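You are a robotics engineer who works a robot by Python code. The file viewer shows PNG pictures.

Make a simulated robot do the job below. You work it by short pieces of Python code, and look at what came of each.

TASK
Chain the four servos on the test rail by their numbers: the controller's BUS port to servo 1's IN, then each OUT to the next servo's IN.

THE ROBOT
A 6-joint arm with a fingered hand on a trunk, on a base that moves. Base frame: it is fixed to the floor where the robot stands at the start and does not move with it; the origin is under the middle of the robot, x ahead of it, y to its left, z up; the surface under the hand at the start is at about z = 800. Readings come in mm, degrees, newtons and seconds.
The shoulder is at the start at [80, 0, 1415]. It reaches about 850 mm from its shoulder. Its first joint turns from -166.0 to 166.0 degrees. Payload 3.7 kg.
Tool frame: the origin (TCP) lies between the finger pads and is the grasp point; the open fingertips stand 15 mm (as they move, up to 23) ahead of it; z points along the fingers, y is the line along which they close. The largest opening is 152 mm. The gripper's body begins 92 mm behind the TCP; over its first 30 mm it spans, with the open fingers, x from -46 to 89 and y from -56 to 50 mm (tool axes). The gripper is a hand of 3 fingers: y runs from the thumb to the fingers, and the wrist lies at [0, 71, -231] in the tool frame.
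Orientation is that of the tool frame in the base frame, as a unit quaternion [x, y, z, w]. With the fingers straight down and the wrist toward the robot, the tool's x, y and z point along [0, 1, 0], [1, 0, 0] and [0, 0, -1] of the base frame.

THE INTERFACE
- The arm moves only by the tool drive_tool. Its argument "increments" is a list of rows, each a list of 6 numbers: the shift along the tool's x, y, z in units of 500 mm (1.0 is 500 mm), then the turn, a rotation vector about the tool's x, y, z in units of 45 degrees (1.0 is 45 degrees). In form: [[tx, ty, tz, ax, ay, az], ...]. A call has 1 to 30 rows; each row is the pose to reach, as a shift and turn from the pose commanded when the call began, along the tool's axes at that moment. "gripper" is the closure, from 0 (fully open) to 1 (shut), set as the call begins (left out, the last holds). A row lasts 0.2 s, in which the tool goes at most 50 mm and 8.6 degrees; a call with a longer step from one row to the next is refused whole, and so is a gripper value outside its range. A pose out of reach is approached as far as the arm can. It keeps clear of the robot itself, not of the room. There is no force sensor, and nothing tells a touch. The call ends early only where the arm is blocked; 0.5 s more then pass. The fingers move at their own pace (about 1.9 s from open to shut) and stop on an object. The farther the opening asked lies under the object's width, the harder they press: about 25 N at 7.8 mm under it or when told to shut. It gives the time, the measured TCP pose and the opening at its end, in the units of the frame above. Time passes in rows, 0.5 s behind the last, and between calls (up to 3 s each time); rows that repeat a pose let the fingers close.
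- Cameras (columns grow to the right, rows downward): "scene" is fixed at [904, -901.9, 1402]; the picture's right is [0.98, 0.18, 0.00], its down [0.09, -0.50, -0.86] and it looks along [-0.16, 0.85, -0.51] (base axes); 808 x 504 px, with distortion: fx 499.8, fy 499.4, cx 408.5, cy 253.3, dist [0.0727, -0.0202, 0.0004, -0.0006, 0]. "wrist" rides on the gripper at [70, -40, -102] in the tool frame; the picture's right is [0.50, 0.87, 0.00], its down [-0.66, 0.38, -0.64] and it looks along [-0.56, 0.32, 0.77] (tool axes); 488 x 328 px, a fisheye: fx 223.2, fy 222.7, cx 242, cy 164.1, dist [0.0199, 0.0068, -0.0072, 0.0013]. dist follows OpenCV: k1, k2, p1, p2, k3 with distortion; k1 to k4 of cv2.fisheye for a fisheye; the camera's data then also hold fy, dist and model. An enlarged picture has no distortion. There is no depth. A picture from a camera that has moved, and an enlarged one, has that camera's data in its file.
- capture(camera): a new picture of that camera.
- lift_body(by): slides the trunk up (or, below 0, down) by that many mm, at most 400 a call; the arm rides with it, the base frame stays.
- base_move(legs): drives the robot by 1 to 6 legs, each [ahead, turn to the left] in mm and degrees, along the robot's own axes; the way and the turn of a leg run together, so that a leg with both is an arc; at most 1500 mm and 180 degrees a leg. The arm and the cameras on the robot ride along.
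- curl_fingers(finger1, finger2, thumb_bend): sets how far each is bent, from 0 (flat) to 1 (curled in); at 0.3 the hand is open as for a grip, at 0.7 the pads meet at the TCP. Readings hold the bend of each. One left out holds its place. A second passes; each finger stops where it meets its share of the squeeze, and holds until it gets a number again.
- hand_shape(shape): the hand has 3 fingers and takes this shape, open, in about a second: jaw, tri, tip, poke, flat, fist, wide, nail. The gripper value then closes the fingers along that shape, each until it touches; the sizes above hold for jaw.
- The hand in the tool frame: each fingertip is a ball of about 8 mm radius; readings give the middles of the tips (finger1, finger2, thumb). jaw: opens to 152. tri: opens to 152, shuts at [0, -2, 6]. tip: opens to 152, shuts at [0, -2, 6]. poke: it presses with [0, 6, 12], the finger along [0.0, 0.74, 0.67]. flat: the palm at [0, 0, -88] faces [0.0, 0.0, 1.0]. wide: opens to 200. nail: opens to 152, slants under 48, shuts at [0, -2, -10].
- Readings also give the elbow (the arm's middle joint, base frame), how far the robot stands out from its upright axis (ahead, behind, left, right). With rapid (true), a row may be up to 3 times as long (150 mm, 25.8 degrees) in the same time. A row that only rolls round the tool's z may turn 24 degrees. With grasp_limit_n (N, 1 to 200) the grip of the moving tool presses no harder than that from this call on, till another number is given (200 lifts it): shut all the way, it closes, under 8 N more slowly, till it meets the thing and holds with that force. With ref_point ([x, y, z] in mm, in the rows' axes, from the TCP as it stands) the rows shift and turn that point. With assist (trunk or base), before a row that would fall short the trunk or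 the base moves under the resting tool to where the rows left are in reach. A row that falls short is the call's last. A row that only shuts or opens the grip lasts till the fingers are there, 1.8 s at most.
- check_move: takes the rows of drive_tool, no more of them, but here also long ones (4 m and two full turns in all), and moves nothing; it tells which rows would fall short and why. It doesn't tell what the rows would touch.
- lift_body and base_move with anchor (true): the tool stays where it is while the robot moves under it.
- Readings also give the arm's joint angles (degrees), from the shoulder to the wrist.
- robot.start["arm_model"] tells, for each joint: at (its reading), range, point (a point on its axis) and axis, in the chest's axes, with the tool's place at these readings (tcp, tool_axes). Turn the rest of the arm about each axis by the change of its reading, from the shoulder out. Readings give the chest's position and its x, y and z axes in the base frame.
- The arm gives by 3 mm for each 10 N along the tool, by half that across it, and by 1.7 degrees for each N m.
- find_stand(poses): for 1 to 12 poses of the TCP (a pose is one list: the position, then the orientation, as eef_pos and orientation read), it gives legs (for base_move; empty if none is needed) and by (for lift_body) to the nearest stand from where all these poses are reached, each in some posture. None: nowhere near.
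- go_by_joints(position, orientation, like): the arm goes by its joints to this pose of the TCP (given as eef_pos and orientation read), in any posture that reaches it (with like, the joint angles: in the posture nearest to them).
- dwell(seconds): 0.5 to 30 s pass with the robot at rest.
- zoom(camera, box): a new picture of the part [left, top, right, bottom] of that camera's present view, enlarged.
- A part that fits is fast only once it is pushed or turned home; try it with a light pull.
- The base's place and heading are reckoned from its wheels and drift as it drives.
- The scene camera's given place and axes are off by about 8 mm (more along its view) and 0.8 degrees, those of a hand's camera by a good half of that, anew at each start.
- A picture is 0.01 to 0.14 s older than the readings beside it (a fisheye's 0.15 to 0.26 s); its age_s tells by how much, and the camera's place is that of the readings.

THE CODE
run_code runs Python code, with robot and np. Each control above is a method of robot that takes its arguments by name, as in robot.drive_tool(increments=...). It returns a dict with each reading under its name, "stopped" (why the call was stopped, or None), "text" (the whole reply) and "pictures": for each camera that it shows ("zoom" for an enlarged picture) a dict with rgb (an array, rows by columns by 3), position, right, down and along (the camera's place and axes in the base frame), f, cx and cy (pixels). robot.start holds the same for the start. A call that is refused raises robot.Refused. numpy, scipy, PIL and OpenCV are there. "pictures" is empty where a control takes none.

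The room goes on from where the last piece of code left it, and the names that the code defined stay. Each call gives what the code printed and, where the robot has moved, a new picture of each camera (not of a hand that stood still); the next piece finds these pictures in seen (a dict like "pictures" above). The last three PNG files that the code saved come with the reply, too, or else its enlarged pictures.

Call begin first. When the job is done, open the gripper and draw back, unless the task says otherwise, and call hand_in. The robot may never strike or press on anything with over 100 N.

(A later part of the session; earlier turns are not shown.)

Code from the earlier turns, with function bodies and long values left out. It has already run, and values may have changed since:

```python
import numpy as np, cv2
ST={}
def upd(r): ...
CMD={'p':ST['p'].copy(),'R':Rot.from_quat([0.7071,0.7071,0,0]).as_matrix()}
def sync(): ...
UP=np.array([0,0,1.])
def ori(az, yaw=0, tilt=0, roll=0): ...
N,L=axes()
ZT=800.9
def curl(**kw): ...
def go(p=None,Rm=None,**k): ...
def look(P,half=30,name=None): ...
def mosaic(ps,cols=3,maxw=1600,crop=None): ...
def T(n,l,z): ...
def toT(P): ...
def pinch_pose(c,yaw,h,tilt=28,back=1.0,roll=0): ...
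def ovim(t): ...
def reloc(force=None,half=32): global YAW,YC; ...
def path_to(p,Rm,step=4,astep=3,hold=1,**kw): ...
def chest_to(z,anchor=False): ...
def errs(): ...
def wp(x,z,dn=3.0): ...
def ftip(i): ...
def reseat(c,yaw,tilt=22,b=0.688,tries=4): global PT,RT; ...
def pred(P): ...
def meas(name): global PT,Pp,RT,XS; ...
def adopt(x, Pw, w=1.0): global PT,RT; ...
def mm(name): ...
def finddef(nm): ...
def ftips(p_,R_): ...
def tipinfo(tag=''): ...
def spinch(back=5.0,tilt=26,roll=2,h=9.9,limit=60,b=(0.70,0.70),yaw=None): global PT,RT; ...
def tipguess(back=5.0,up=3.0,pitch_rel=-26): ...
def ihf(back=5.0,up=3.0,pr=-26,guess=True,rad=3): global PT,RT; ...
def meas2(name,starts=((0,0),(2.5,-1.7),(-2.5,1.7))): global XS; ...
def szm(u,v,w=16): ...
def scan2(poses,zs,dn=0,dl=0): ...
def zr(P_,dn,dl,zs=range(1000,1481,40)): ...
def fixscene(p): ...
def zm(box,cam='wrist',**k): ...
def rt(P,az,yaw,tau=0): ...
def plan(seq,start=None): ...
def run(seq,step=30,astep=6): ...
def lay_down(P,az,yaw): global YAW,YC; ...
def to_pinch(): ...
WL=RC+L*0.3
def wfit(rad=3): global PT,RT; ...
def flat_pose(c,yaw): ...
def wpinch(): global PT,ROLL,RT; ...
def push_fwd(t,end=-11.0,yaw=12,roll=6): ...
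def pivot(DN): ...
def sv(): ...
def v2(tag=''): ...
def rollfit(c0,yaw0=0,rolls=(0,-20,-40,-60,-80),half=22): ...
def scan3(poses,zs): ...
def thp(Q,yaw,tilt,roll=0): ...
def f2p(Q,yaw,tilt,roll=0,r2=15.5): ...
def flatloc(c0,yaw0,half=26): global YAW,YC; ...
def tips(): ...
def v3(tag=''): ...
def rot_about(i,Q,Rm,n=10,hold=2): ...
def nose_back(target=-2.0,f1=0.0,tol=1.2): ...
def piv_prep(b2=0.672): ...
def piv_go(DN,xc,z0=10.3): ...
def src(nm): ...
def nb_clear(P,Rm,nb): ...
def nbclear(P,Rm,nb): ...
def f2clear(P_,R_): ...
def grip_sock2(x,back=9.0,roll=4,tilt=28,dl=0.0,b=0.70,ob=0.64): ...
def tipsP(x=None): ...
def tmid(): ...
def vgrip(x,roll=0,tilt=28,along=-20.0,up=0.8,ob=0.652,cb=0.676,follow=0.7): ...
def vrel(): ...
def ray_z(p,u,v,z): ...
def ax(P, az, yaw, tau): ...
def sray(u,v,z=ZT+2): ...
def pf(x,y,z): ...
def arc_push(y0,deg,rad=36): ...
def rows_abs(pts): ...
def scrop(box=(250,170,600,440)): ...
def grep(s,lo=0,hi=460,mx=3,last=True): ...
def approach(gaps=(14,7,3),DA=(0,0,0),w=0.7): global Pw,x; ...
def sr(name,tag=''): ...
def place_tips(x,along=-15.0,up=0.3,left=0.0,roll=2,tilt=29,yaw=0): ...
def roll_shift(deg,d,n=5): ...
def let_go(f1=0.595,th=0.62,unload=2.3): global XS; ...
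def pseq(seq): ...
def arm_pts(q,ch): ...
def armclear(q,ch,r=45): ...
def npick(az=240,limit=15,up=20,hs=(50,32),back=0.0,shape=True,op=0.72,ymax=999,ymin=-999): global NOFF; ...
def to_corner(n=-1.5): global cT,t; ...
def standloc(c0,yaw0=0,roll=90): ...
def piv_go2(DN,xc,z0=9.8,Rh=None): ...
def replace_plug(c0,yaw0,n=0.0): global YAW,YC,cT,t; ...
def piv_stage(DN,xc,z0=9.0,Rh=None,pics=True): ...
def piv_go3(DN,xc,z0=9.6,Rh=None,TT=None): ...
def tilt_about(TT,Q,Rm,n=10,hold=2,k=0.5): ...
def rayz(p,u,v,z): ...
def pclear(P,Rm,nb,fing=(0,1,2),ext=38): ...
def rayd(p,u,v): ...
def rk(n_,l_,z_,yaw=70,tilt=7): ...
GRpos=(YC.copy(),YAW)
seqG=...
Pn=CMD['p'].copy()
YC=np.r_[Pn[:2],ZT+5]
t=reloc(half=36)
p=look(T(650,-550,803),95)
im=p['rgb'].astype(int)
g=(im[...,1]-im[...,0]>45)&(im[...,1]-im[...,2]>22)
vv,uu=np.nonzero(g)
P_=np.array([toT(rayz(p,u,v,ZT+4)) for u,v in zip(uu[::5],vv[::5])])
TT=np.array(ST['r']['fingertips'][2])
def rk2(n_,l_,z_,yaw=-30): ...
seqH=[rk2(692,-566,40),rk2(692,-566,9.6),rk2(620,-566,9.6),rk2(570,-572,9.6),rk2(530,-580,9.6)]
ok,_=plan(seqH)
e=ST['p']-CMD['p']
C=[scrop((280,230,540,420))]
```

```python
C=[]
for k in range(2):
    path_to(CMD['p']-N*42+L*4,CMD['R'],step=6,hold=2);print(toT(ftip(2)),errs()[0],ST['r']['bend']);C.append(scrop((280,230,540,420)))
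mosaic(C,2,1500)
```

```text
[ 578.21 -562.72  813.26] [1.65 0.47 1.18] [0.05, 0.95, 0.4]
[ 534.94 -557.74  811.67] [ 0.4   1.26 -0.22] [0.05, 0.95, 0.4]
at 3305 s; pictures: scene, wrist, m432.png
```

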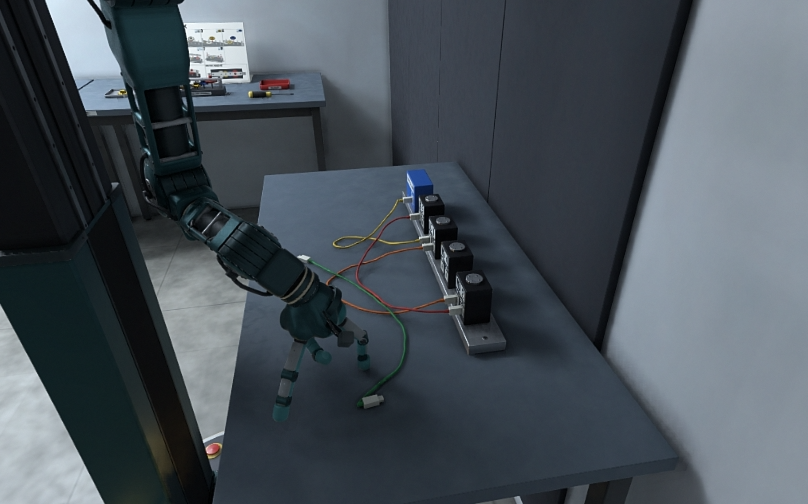

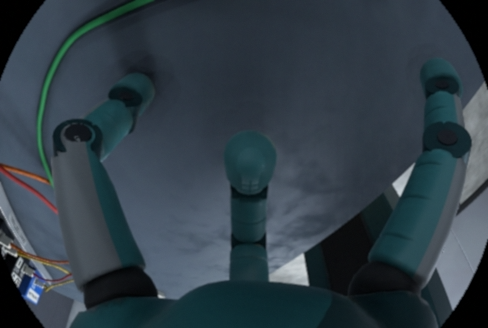

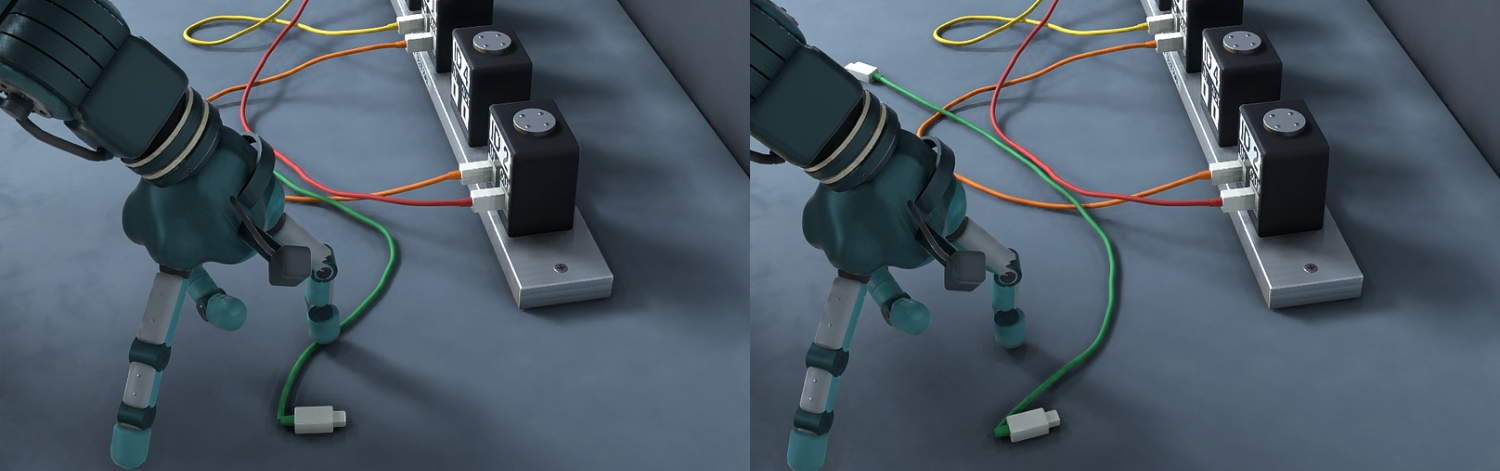

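```python
go(CMD['p']+UP*35,step=8,quiet=True)
curl(finger2=0.6);upd(robot.dwell(seconds=0.5))
r=go(CMD['p'],hold=8,gripper=0.77,grasp_limit_n=30,quiet=True);print(r['fingertips'],r['shape'])
go(*rt(T(590,-570,890),300,-25,3),step=15,quiet=True)
chest_to(1470,anchor=True);sync()
seqE=[rt(T(605,-520,920),300,-22,7),rt(T(620,-390,928),300,-12,8),rt(T(600,-260,915),300,22,7),rt(T(560,-210,905),300,60,5),rt(T(500,-200,885),300,100,5),(GRpos[0]+UP*48,ori(300,GRpos[1],0))]
ok,s_=plan(seqE);print(ok);assert ok
run(seqE)
YC,YAW=GRpos[0].copy(),GRpos[1];t=reloc(force=0,half=40)
mosaic([ovim(t),scrop((280,190,620,440))],2,1400)
```

```text
tips [[97.8, 56.1, -11.0], [-16.9, 9.9, 2.8], [-0.1, -70.4, 6.8]] [0.05, 0.66, 0.39]
[[21.3, 12.7, -9.7], [-22.5, 13.0, -10.0], [-0.6, -25.6, -9.3]] nail
tcp(T) [ 590.01 -569.78  890.1 ] err [0.01 0.22 0.1 ] 0.34 deg q [ 39.9  -5.4   0.  100.6  30.9 -64.7 128.8] open 33.8
chest [ 360.5 -285.4 1470.7]
[ 605 -520  920] err 0.0 [ 31 -10   0 110  28 -63 136] clear 68
[ 620 -390  928] err 0.0 [  4 -13   0 115  17 -56 154] clear 62
[ 600 -260  915] err 0.0 [-18 -10   0 109  25 -60 140] clear 69
[ 560 -210  905] err 0.0 [-24  -6   0 105  37 -77 111] clear 102
[ 500 -200  885] err 0.0 [-30  -6   0 101  40 -96  83] clear 119
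[ 441 -186  854] err 0.0 [ -43   -2    0   90   36 -107   66] clear 173
True
plug [ 437.68 -189.64  804.83] [139.35   4.06   5.66] 0.047 0.91
at 3326 s; pictures: scene, wrist, m433.png
```

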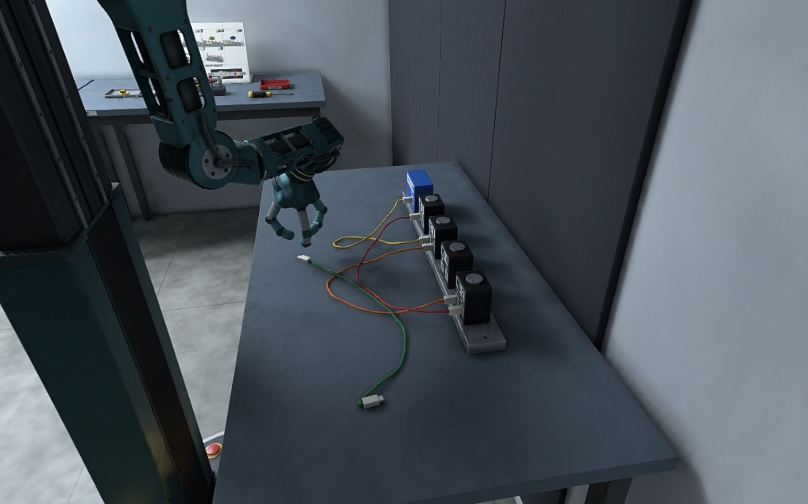

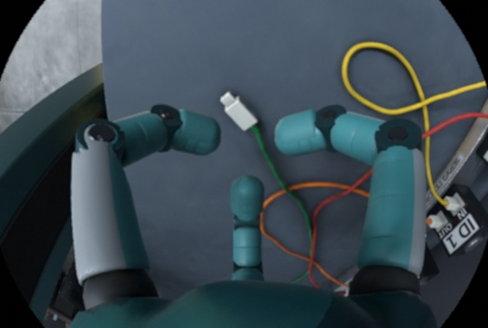

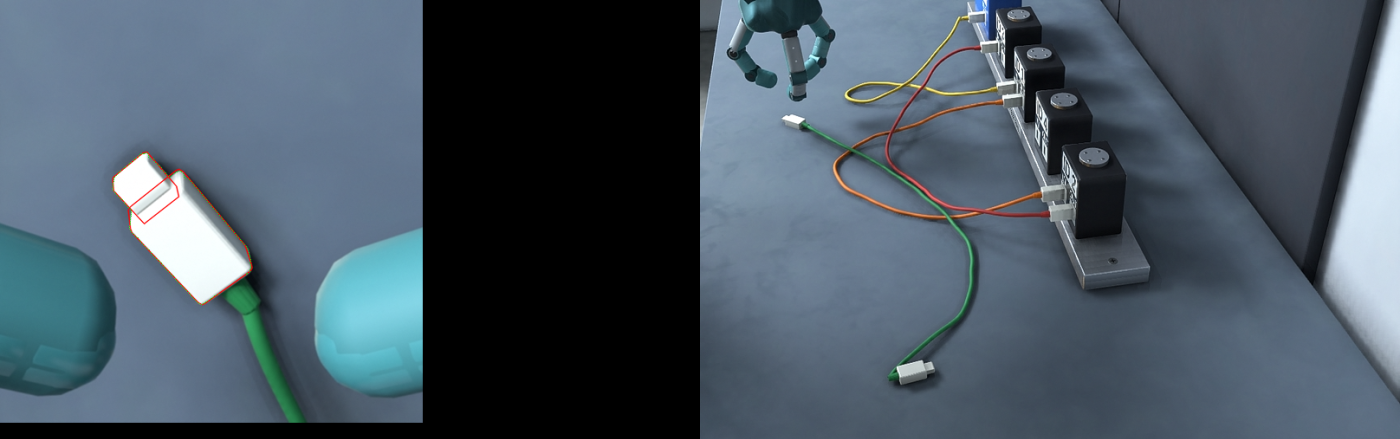

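```python
t=npick(300,limit=10,hs=(40,32),shape=False,op=0.77)
seqB=[rt(T(470,-160,845),300,108,2),rt(T(545,-165,880),300,65,4),rt(T(600,-250,915),300,22,7),rt(T(620,-390,928),300,-12,8),rt(T(605,-520,915),300,-36,7),rt(T(565,-585,875),300,-45,3),rt(T(525,-615,838),300,-25,0),rt(T(570,-610,824),300,-8,0),rt(T(655,-597,815),300,-4,0)]
ok,s3=plan(seqB);print(ok);assert ok
C=[look(ST['p'],30)]
run(seqB[:3],step=22);C.append(scrop())
run(seqB[3:5],step=22);C.append(scrop())
mosaic(C,3,1800);print(ST['r']['opening'])
```

```text
plug [ 439.86 -191.29  804.1 ] [139.76   0.5    1.15] 0.028 0.98
plug [ 440.46 -191.67  804.13] [140.08  -0.3   -0.32] 0.023 0.99
[2.6 0.5 1.3]
[[15.7, 9.0, -10.1], [-12.2, 7.4, -10.9], [0.1, -16.1, -10.8]] 17.6
[ 470 -160  845] err 0.0 [-41  -2   0  88  40 -90  81] clear 183
[ 545 -165  880] err 0.0 [-33  -3   0  96  37 -72 112] clear 113
[ 600 -250  915] err 0.0 [-20  -9   0 109  24 -59 142] clear 94
[ 620 -390  928] err 0.0 [  4 -13   0 115  17 -56 154] clear 69
[ 605 -520  915] err 0.0 [ 27 -11   0 110  18 -55 154] clear 70
[ 565 -585  875] err 0.0 [ 42  -9   0 101  21 -54 146] clear 91
[ 525 -615  838] err 0.0 [ 56  -4   0  89  37 -67 110] clear 131
[ 570 -610  824] err 0.0 [ 50   4   0  76  40 -71  98] clear 91
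[ 655 -597  815] err 0.0 [ 39  16   0  58  41 -61  99] clear 24
True
18.3
at 3345 s; pictures: scene, wrist, m434.png
```

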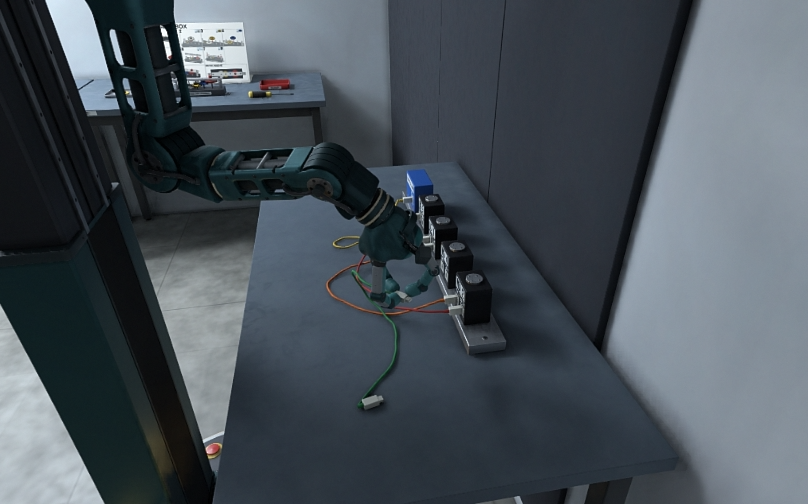

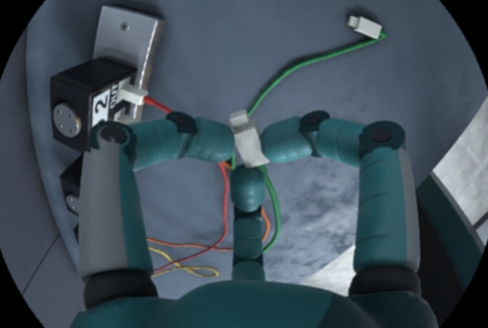

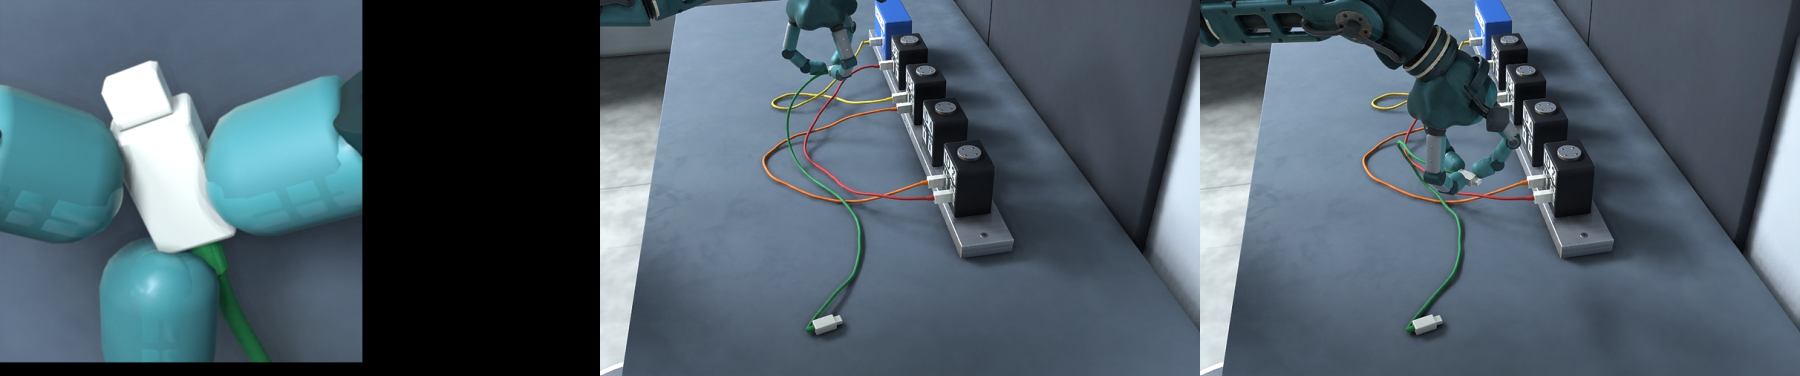

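```python
C=[]
run(seqB[5:7],step=18);C.append(scrop((280,190,620,440)))
run(seqB[7:],step=15);C.append(scrop((280,190,620,440)))
mosaic(C+[look(ST['p'],30)],3,1800);print(ST['r']['opening'])
```

```text
18.7
at 3351 s; pictures: scene, wrist, m435.png
```

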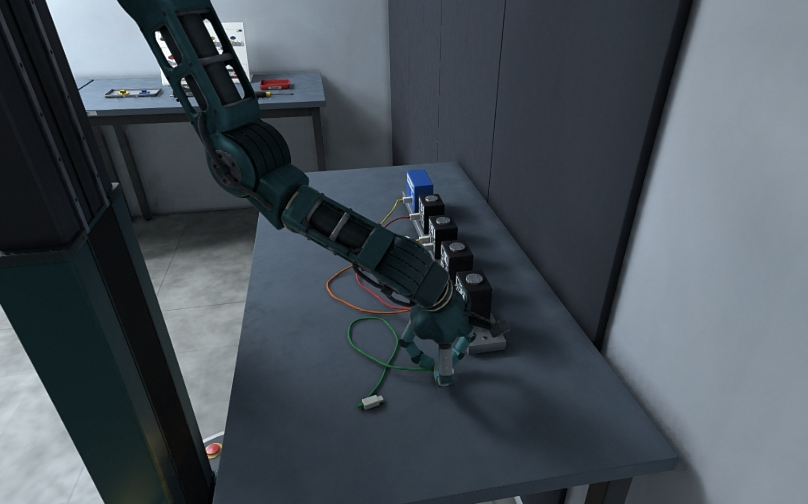

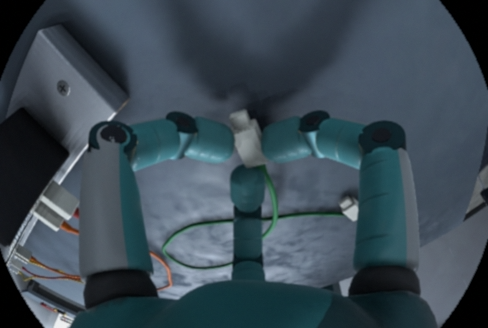

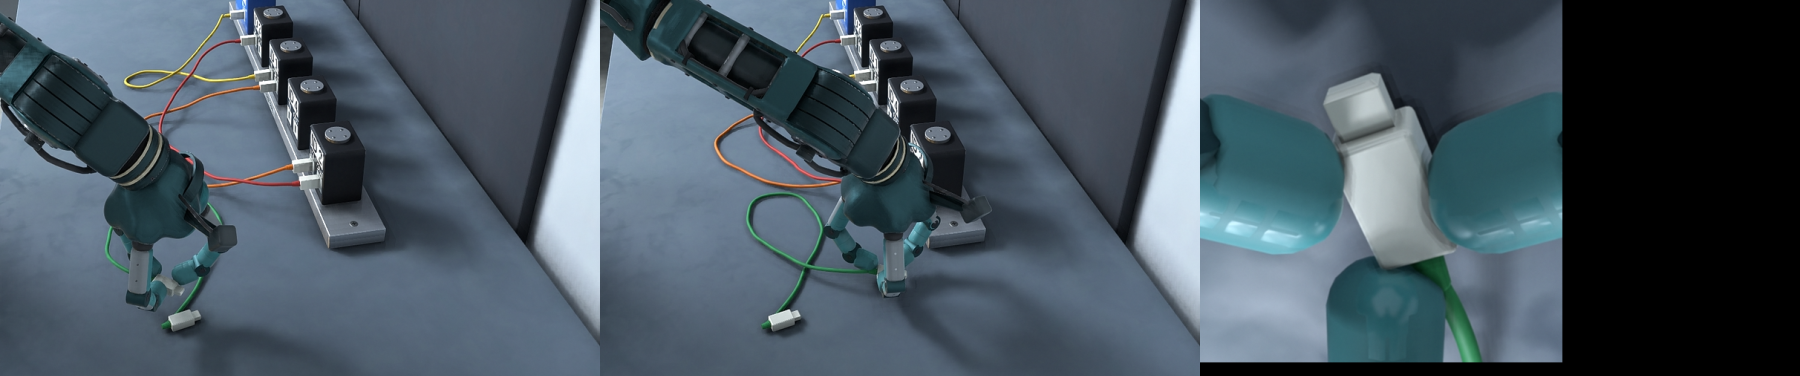

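```python
t=lay_down(T(655,-597,815),300,-4)
C=[ovim(t)]
go(CMD['p']+UP*10,step=10,quiet=True)
chest_to(1392,anchor=True);sync()
P_=T(650,-615,852)
seq=[rt(P_,300,50,18),rt(P_,300,100,31),rt(P_,300,130,33),rt(P_,300,165,28),pinch_pose(YC,np.clip(YAW,-25,15),52,tilt=12)]
ok,_=plan(seq);print(ok)
if ok:
    run(seq,astep=8)
    to_pinch()
    t=flatloc(YC,YAW);C.append(ovim(t))
mosaic(C,2,1000)
```

```text
plug [ 658.36 -600.72  807.47] [-12.81  -1.28  -2.77] 0.04 1.0
tcp(T) [ 655.74 -597.18  851.8 ] err [ 0.74 -0.18  0.4 ] 0.44 deg q [ 38.5  11.7   0.   89.3  35.7 -82.5 117.2] open 41.4
chest [ 362.1 -286.1 1394.9]
[ 650 -615  852] err 0.0 [  43   12    0   88   39 -104   59] clear 38
[ 650 -615  852] err 0.0 [  38    8    0   94   14 -111   13] clear 62
[ 650 -615  852] err 0.0 [  32    7    0   96   -5 -109  -12] clear 56
[ 650 -615  852] err 0.0 [  25    8    0   94  -26 -105  -40] clear 54
[ 664 -602  861] err 0.0 [  21   15    0   87  -36 -104  -73] clear 63
True
tips [[24.4, 13.4, 6.2], [-97.2, 55.1, -10.8], [-0.2, -27.5, 5.4]] [0.6, 0.05, 0.6]
plug-RC [-60.38 -45.72   6.2 ] on table [-59.95 -45.8    5.5 ] [-13.85  -0.7   -0.99] score 201
at 3371 s; pictures: scene, wrist, m436.png
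```

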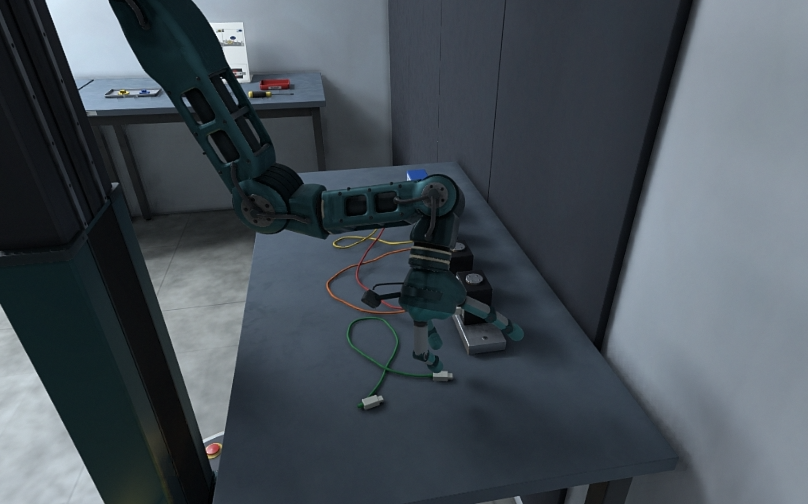

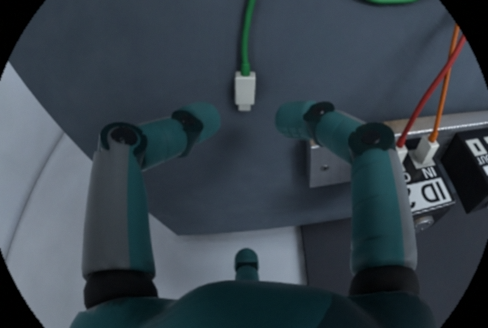

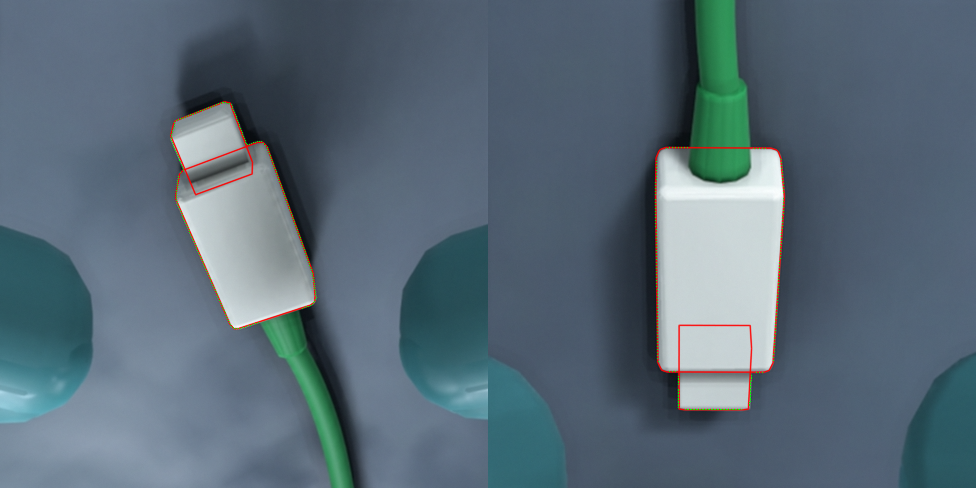

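```python
to_corner(n=-1.0)
print(pclear(ST['p'],ST['R'],'2OUT',fing=(0,2)))
```

```text
plug-RC [-60.13 -45.78   5.74] on table [-59.98 -45.81   5.5 ] [-13.84  -0.34  -0.67] score 198
tips [[13.8, 8.0, 6.1], [-97.2, 55.1, -10.8], [0.1, -16.2, 5.7]] [0.66, 0.05, 0.66]
 [13.8  8.3  5.5] [  0.1 -16.2   5.7] [0.66, 0.05, 0.66] d 28.1 roll 0.8 yaw -14.4 z [np.float64(13.2), np.float64(12.8)] [-0.56 -0.06  0.41]
plug-RC [-60.06 -46.     7.36] [-15.92   4.96  -2.04] score 127
plug-RC [-24.84 -12.03   6.95] [-0.24  5.   -2.5 ] score 130
(array([-0.72,  0.85, -0.59]), array([-0.1 , -0.11, -0.05]))
tips [[29.0, 17.1, 5.0], [-97.2, 55.1, -10.8], [-0.1, -24.3, 5.6]] [0.57, 0.05, 0.61]
plug-RC [-0.46 -9.14  6.  ] on table [-0.05 -9.11  5.5 ] [-1.15 -0.19 -1.1 ] score 202
16.2
at 3383 s; pictures: scene, wrist, m437.png
```

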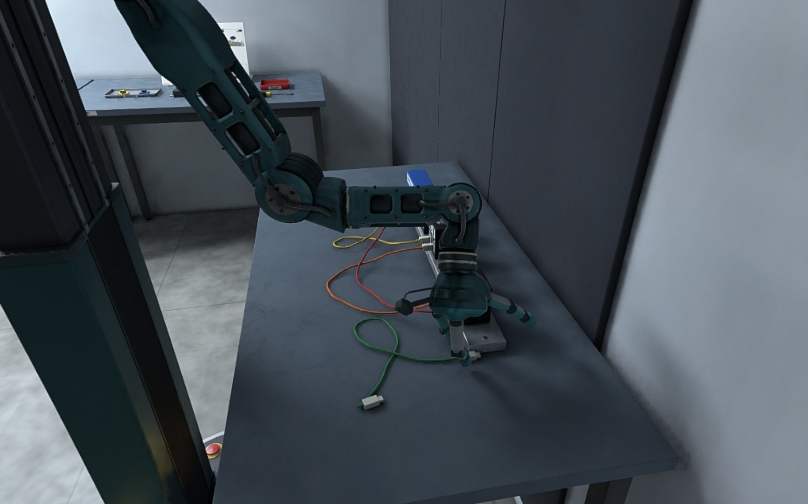

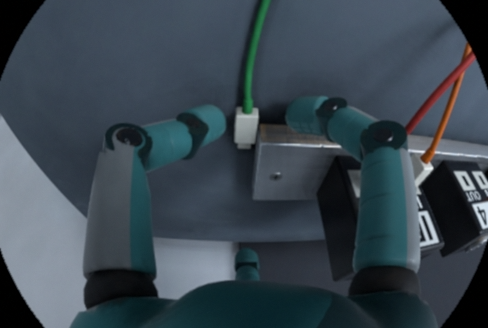

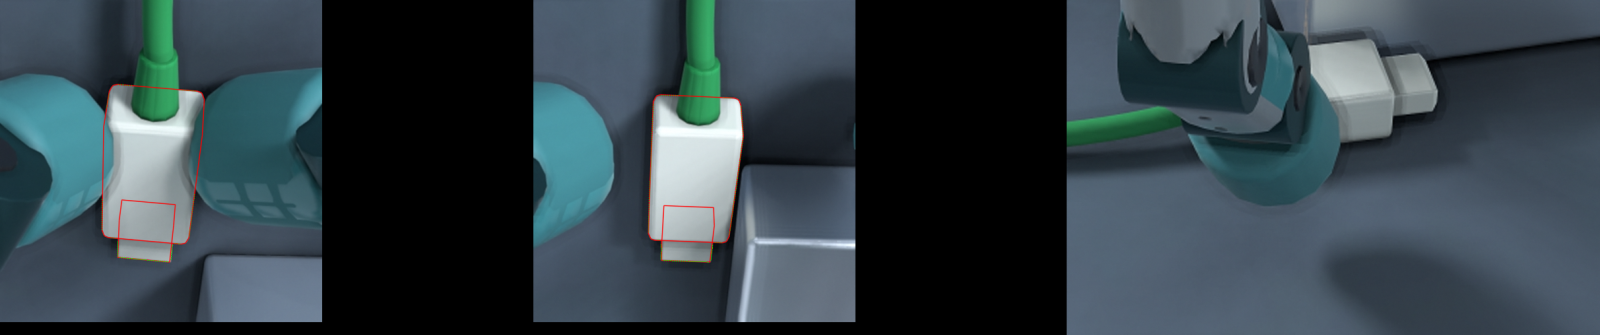

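```python
def piv_prep2(b2=0.67):
    go(wp(24,40,-10),ori(150,-12,0),step=8,quiet=True);go(wp(44,42,-10),step=8,quiet=True)
    upd(robot.curl_fingers(finger1=0.3,finger2=0.6,thumb_bend=0.3));upd(robot.dwell(seconds=0.6));upd(robot.curl_fingers(finger1=0.55,finger2=b2,thumb_bend=0.56));upd(robot.dwell(seconds=1.0))
nc,xc=(YC-WL)@N,-(YC-WL)@L;print(nc,xc)
piv_prep2(0.67);TT2=np.array(ST['r']['fingertips'][1]);print(ST['r']['fingertips'])
Rh=ori(150,-12,-3)
for x_,z_ in((17.8,9.6),(16.2,17.3),(10,22.6)): print(pclear(wp(x_,z_,nc+3.5)-Rh@TT2,Rh,'2OUT',fing=(0,),ext=70))
for R_ in (ori(150,-7,15),ori(150,-2,34)): print(pclear(wp(8.5,21.5,nc+8)-R_@TT2,R_,'2OUT',fing=(0,),ext=70))
```

```text
-0.050688069014954304 9.414751639833819
[[31.9, 17.0, 6.9], [-11.2, 6.9, 6.4], [-0.2, -34.8, 7.6]]
13.1
13.9
10.6
6.0
11.3
at 3389 s; pictures: scene, wrist
```

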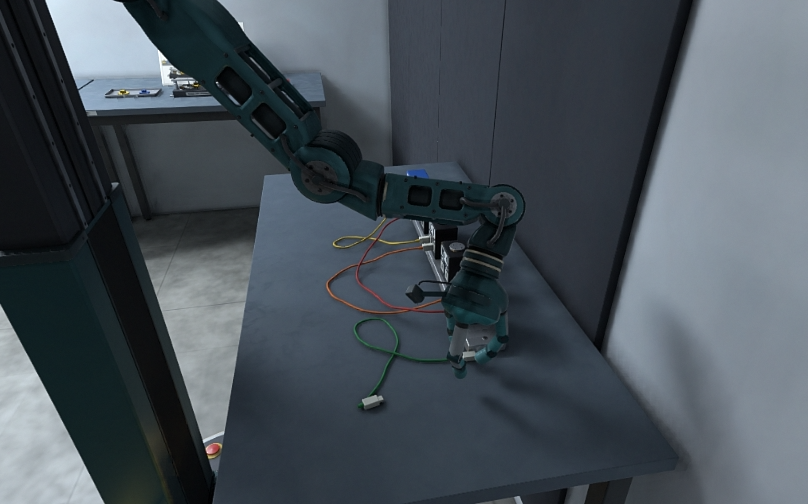

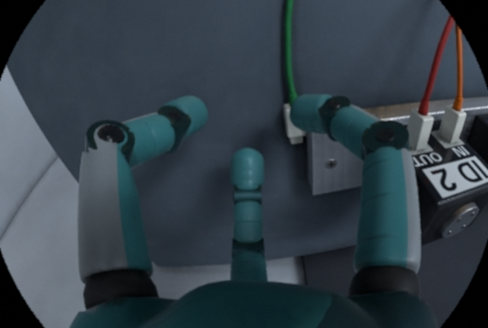

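```python
A=[];B=[]
ok=piv_go3(nc+3.5,xc);print(ok)
v3('top')
t=standloc(wp(6,7,nc),0)
mosaic(A+B+[ovim(t)[4:484,4:484]],3,1500)
```

```text
tips (n,x,z) [[-22.9, -10.2, 9.7], [2.4, 26.1, 8.4], [-33.7, 49.8, 8.8]] [-1.06  0.79 -1.58] [0.55, 0.67, 0.56]
True
top tips (n,x,z) [[-21.9, -26.6, 24.1], [3.0, 11.0, 23.1], [-32.8, 33.4, 23.2]] [-0.63  0.91 -0.51] [0.55, 0.68, 0.56]
plug (n,x,z) [-0.1  7.1  7.1] [-1.13 96.85  0.28] score 100
at 3396 s; pictures: scene, wrist, m438.png
```

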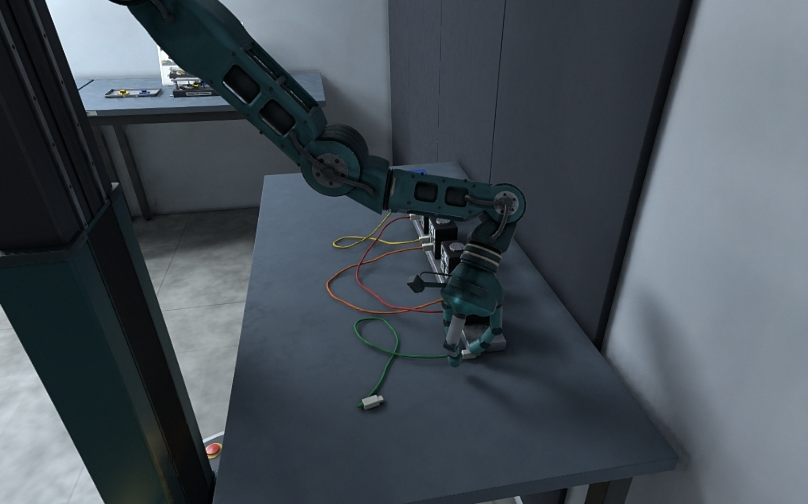

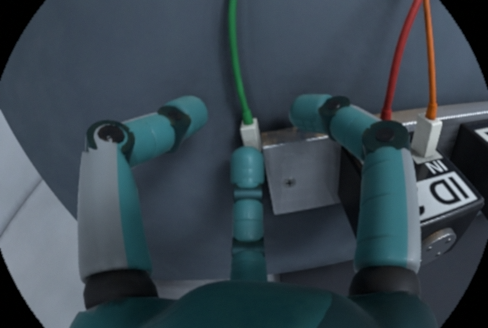

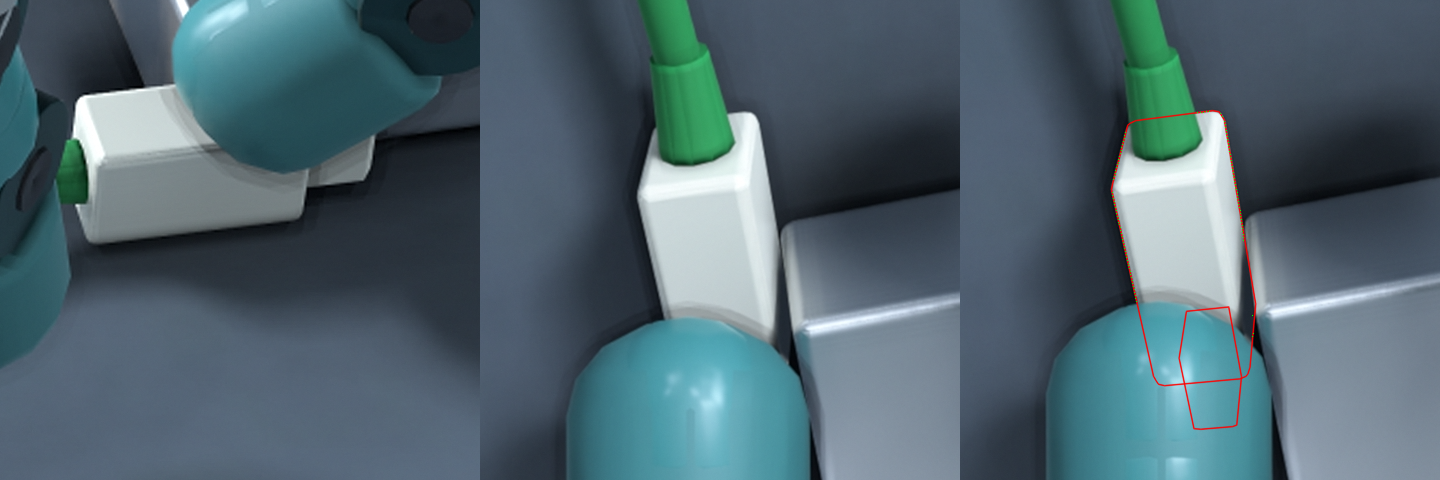

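```python
A=[];B=[]
upd(robot.drive_tool(increments=[[0]*6],grasp_limit_n=60))
curl(finger1=0.615,thumb_bend=0.63);upd(robot.dwell(seconds=0.8));tips()
tilt_about(TT2,wp(9.5,22.4,4.0),ori(150,-8,9),n=8);upd(robot.dwell(seconds=0.5));v3('t9');t=standloc(t[1],0)
tilt_about(TT2,wp(9.0,22.2,5.0),ori(150,-5,19),n=8);upd(robot.dwell(seconds=0.5));v3('t19');t=standloc(t[1],0)
print(pclear(ST['p'],ST['R'],'2OUT',fing=(0,),ext=70))
mosaic(A+B,2,1000)
```

```text
tips [[22.1, 12.8, 6.5], [-12.2, 7.1, 6.2], [-0.1, -22.4, 6.8]] [0.61, 0.67, 0.64]
tips (n,x,z) [[-17.4, -17.0, 24.1], [4.3, 10.1, 22.9], [-24.4, 24.0, 23.7]] [-0.59  1.01 -0.51] [0.61, 0.67, 0.64]
t9 tips (n,x,z) [[-17.4, -15.4, 18.7], [6.3, 11.1, 23.8], [-20.0, 25.2, 18.3]] [0.53 0.27 0.08] [0.61, 0.67, 0.64]
plug (n,x,z) [-0.1  6.5  7.2] [-2.09 94.63  0.36] score 133
t19 tips (n,x,z) [[-17.7, -16.3, 14.3], [5.2, 8.1, 23.5], [-17.9, 24.4, 14.6]] [0.09 1.61 0.67] [0.61, 0.67, 0.64]
plug (n,x,z) [-0.2  6.   7.2] [-3.   89.87 -0.41] score 137
7.9
at 3403 s; pictures: scene, wrist, m439.png
```

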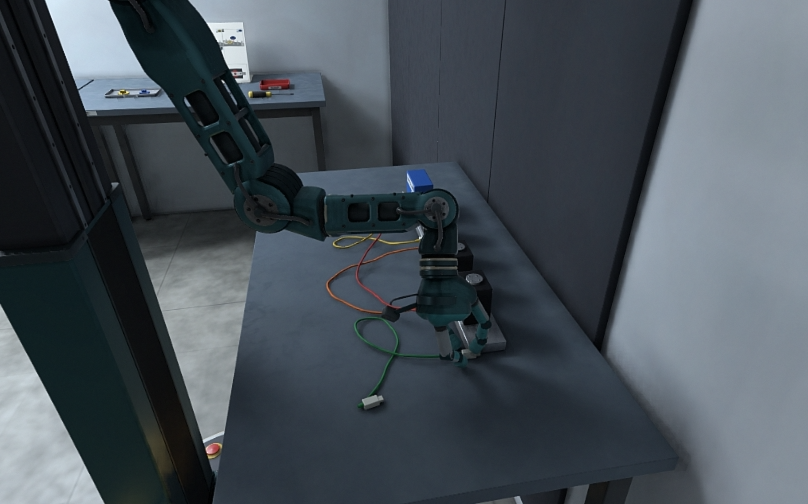

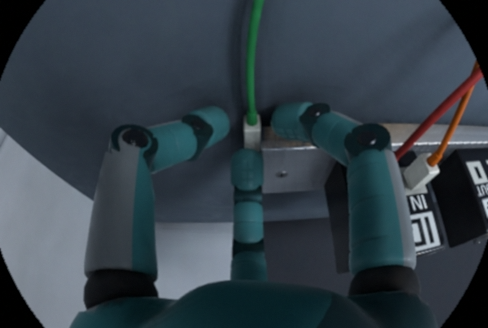

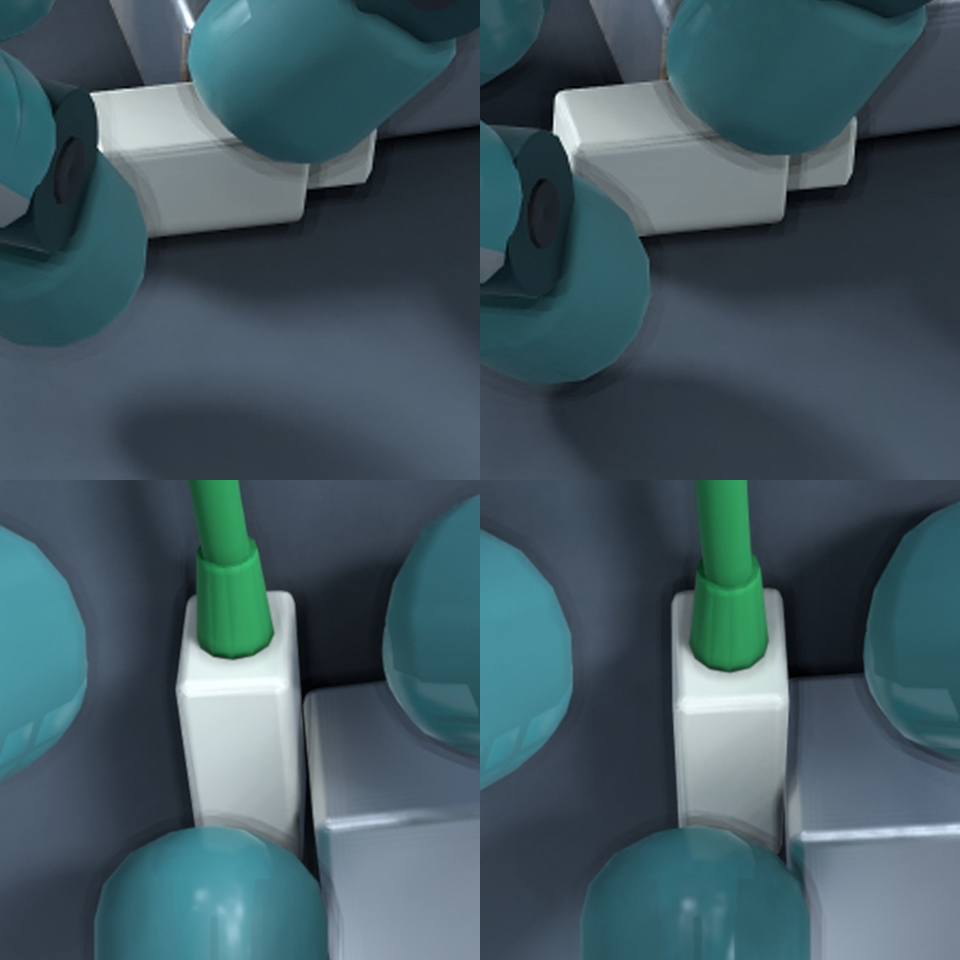

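```python
A=[];B=[]
tilt_about(TT2,wp(8.8,22.0,6.6),ori(150,-3,28),n=8);upd(robot.dwell(seconds=0.5));v3('t28');t=standloc(t[1],0)
curl(finger1=0.64,thumb_bend=0.655);upd(robot.dwell(seconds=0.5));v3('closer');t=standloc(t[1],0)
mosaic(A+B,2,1000)
```

```text
t28 tips (n,x,z) [[-15.7, -14.7, 9.2], [7.1, 9.3, 23.0], [-16.5, 26.4, 10.7]] [-0.69  1.36 -0.24] [0.61, 0.67, 0.62]
plug (n,x,z) [-0.   6.5  7.6] [-3.54 90.15 -1.63] score 129
tips [[17.7, 10.4, 5.3], [-12.2, 7.3, 6.0], [-0.2, -18.0, 6.3]] [0.64, 0.67, 0.65]
closer tips (n,x,z) [[-14.3, -10.4, 11.8], [6.5, 8.4, 22.6], [-14.5, 23.2, 11.5]] [-0.78  1.4   0.06] [0.64, 0.67, 0.65]
plug (n,x,z) [-0.1  6.6  7.1] [-3.62 90.27 -0.51] score 128
at 3408 s; pictures: scene, wrist, m440.png
```

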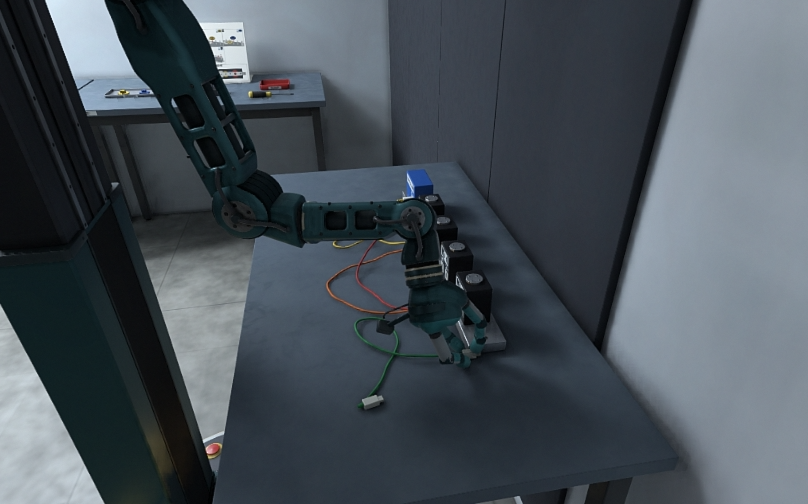

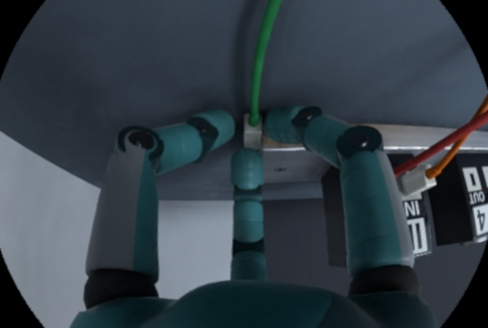

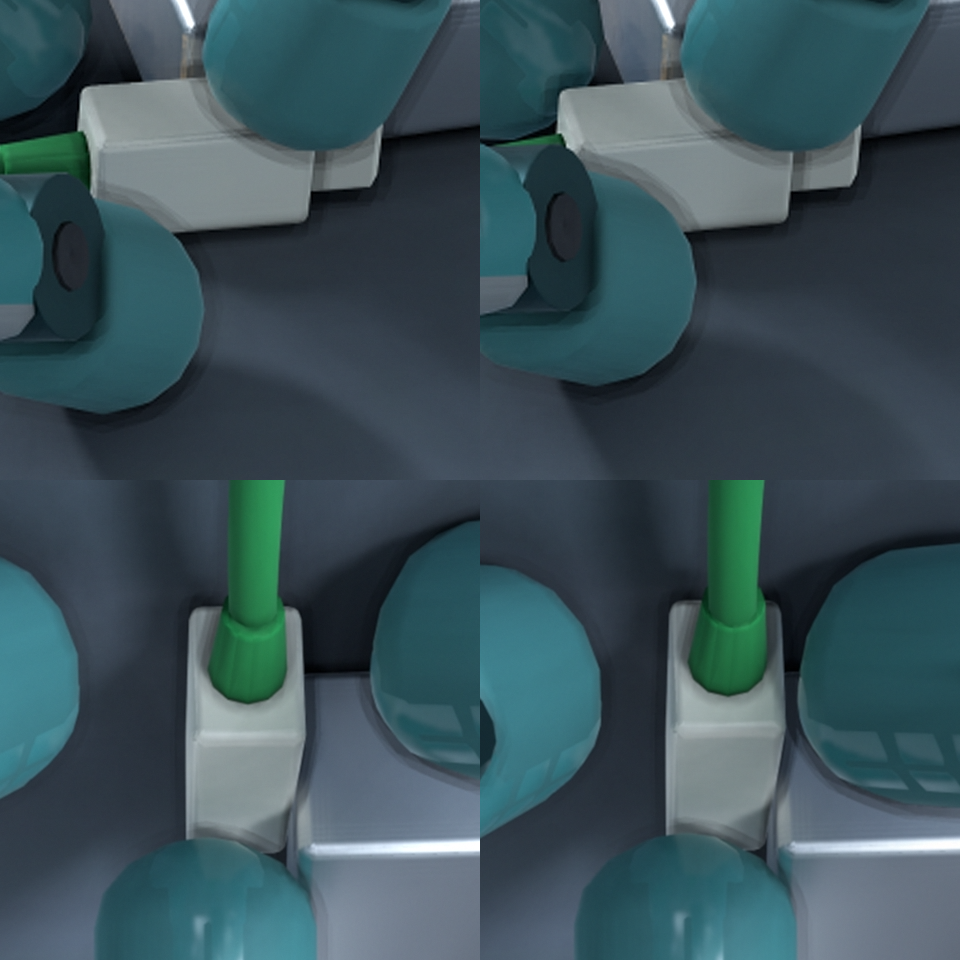

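```python
A=[];B=[]
tilt_about(TT2,wp(8.8,21.8,9.2),ori(150,-3,34),n=7);upd(robot.dwell(seconds=0.5));v3('t34');t=standloc(t[1],0)
curl(thumb_bend=0.675);upd(robot.dwell(seconds=0.5));curl(finger1=0.652);upd(robot.dwell(seconds=0.5));v3('caged')
mosaic(A+B,2,1000)
```

```text
t34 tips (n,x,z) [[-10.2, -8.1, 10.0], [8.4, 9.0, 22.7], [-11.1, 22.4, 10.1]] [-1.8   0.77 -0.02] [0.65, 0.67, 0.65]
plug (n,x,z) [0.5 7.9 8.3] [ -5.94 105.99  -0.06] score 121
tips [[16.8, 10.3, 5.8], [-12.2, 7.3, 6.0], [-0.2, -13.6, 6.3]] [0.64, 0.67, 0.67]
tips [[15.4, 8.0, 5.5], [-12.2, 7.3, 6.0], [-0.2, -13.6, 6.3]] [0.66, 0.67, 0.67]
caged tips (n,x,z) [[-10.5, -5.6, 8.8], [8.2, 10.7, 22.0], [-9.6, 21.8, 10.2]] [-2.05 -0.96 -0.62] [0.65, 0.67, 0.67]
at 3415 s; pictures: scene, wrist, m441.png
```

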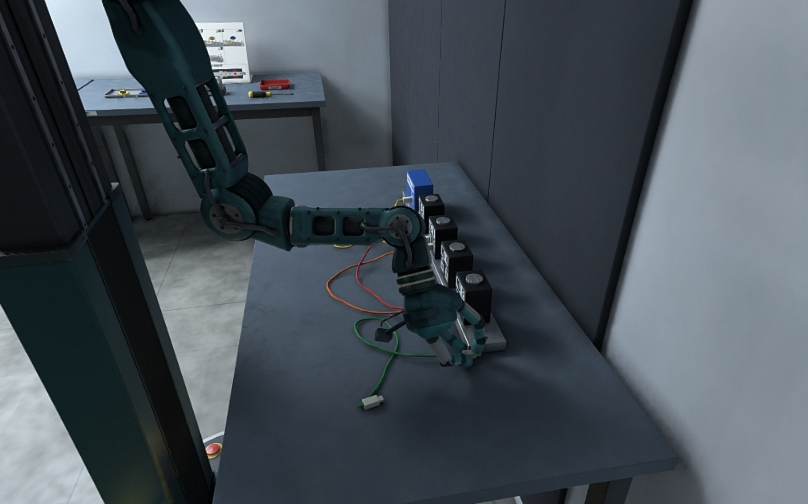

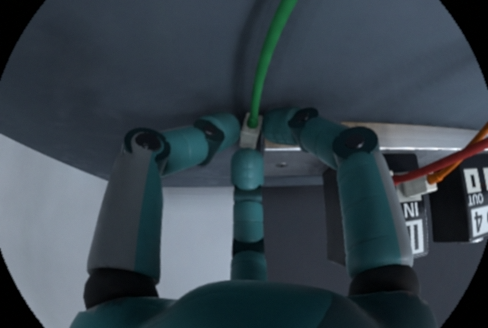

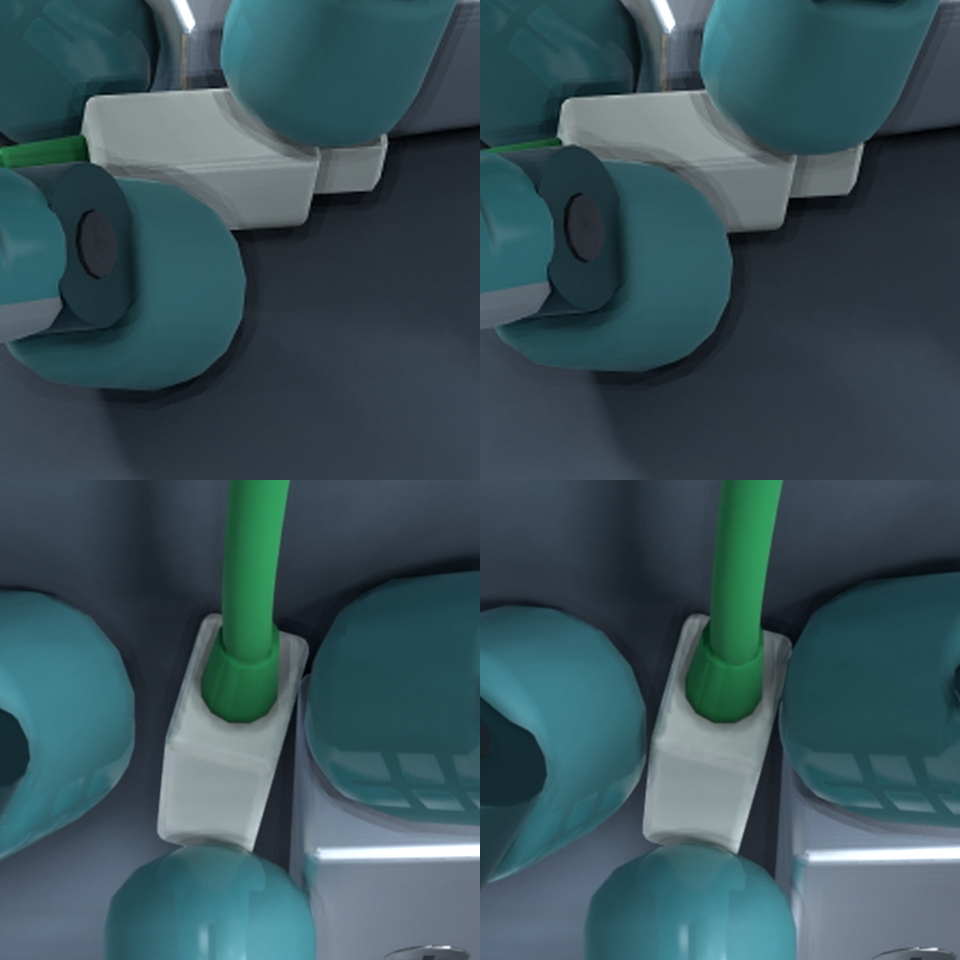

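```python
A=[];B=[]
curl(thumb_bend=0.69);upd(robot.dwell(seconds=0.5));v3('a')
curl(finger1=0.675);upd(robot.dwell(seconds=0.5));tipinfo('b');v3('b')
mosaic(A+B,2,1000)
```

```text
tips [[16.3, 8.9, 4.4], [-12.2, 7.3, 6.0], [0.1, -10.1, 4.4]] [0.65, 0.67, 0.68]
a tips (n,x,z) [[-11.0, -5.8, 9.2], [7.0, 9.3, 22.5], [-7.7, 17.8, 10.2]] [-3.21  0.47 -0.12] [0.65, 0.67, 0.7]
tips [[13.4, 7.6, 6.4], [-12.2, 7.3, 6.0], [0.6, -7.6, 7.5]] [0.66, 0.67, 0.7]
b [13.4  7.6  6.4] [ 0.6 -7.6  7.5] [0.66, 0.67, 0.7] d 19.9 roll -2.9 yaw 7.2 z [np.float64(10.8), np.float64(11.8)] [-2.94 -1.04  0.68]
b tips (n,x,z) [[-10.1, -3.3, 10.8], [7.3, 10.7, 23.3], [-7.6, 16.4, 11.8]] [-2.94 -1.04  0.68] [0.66, 0.67, 0.7]
at 3419 s; pictures: scene, wrist, m442.png
```

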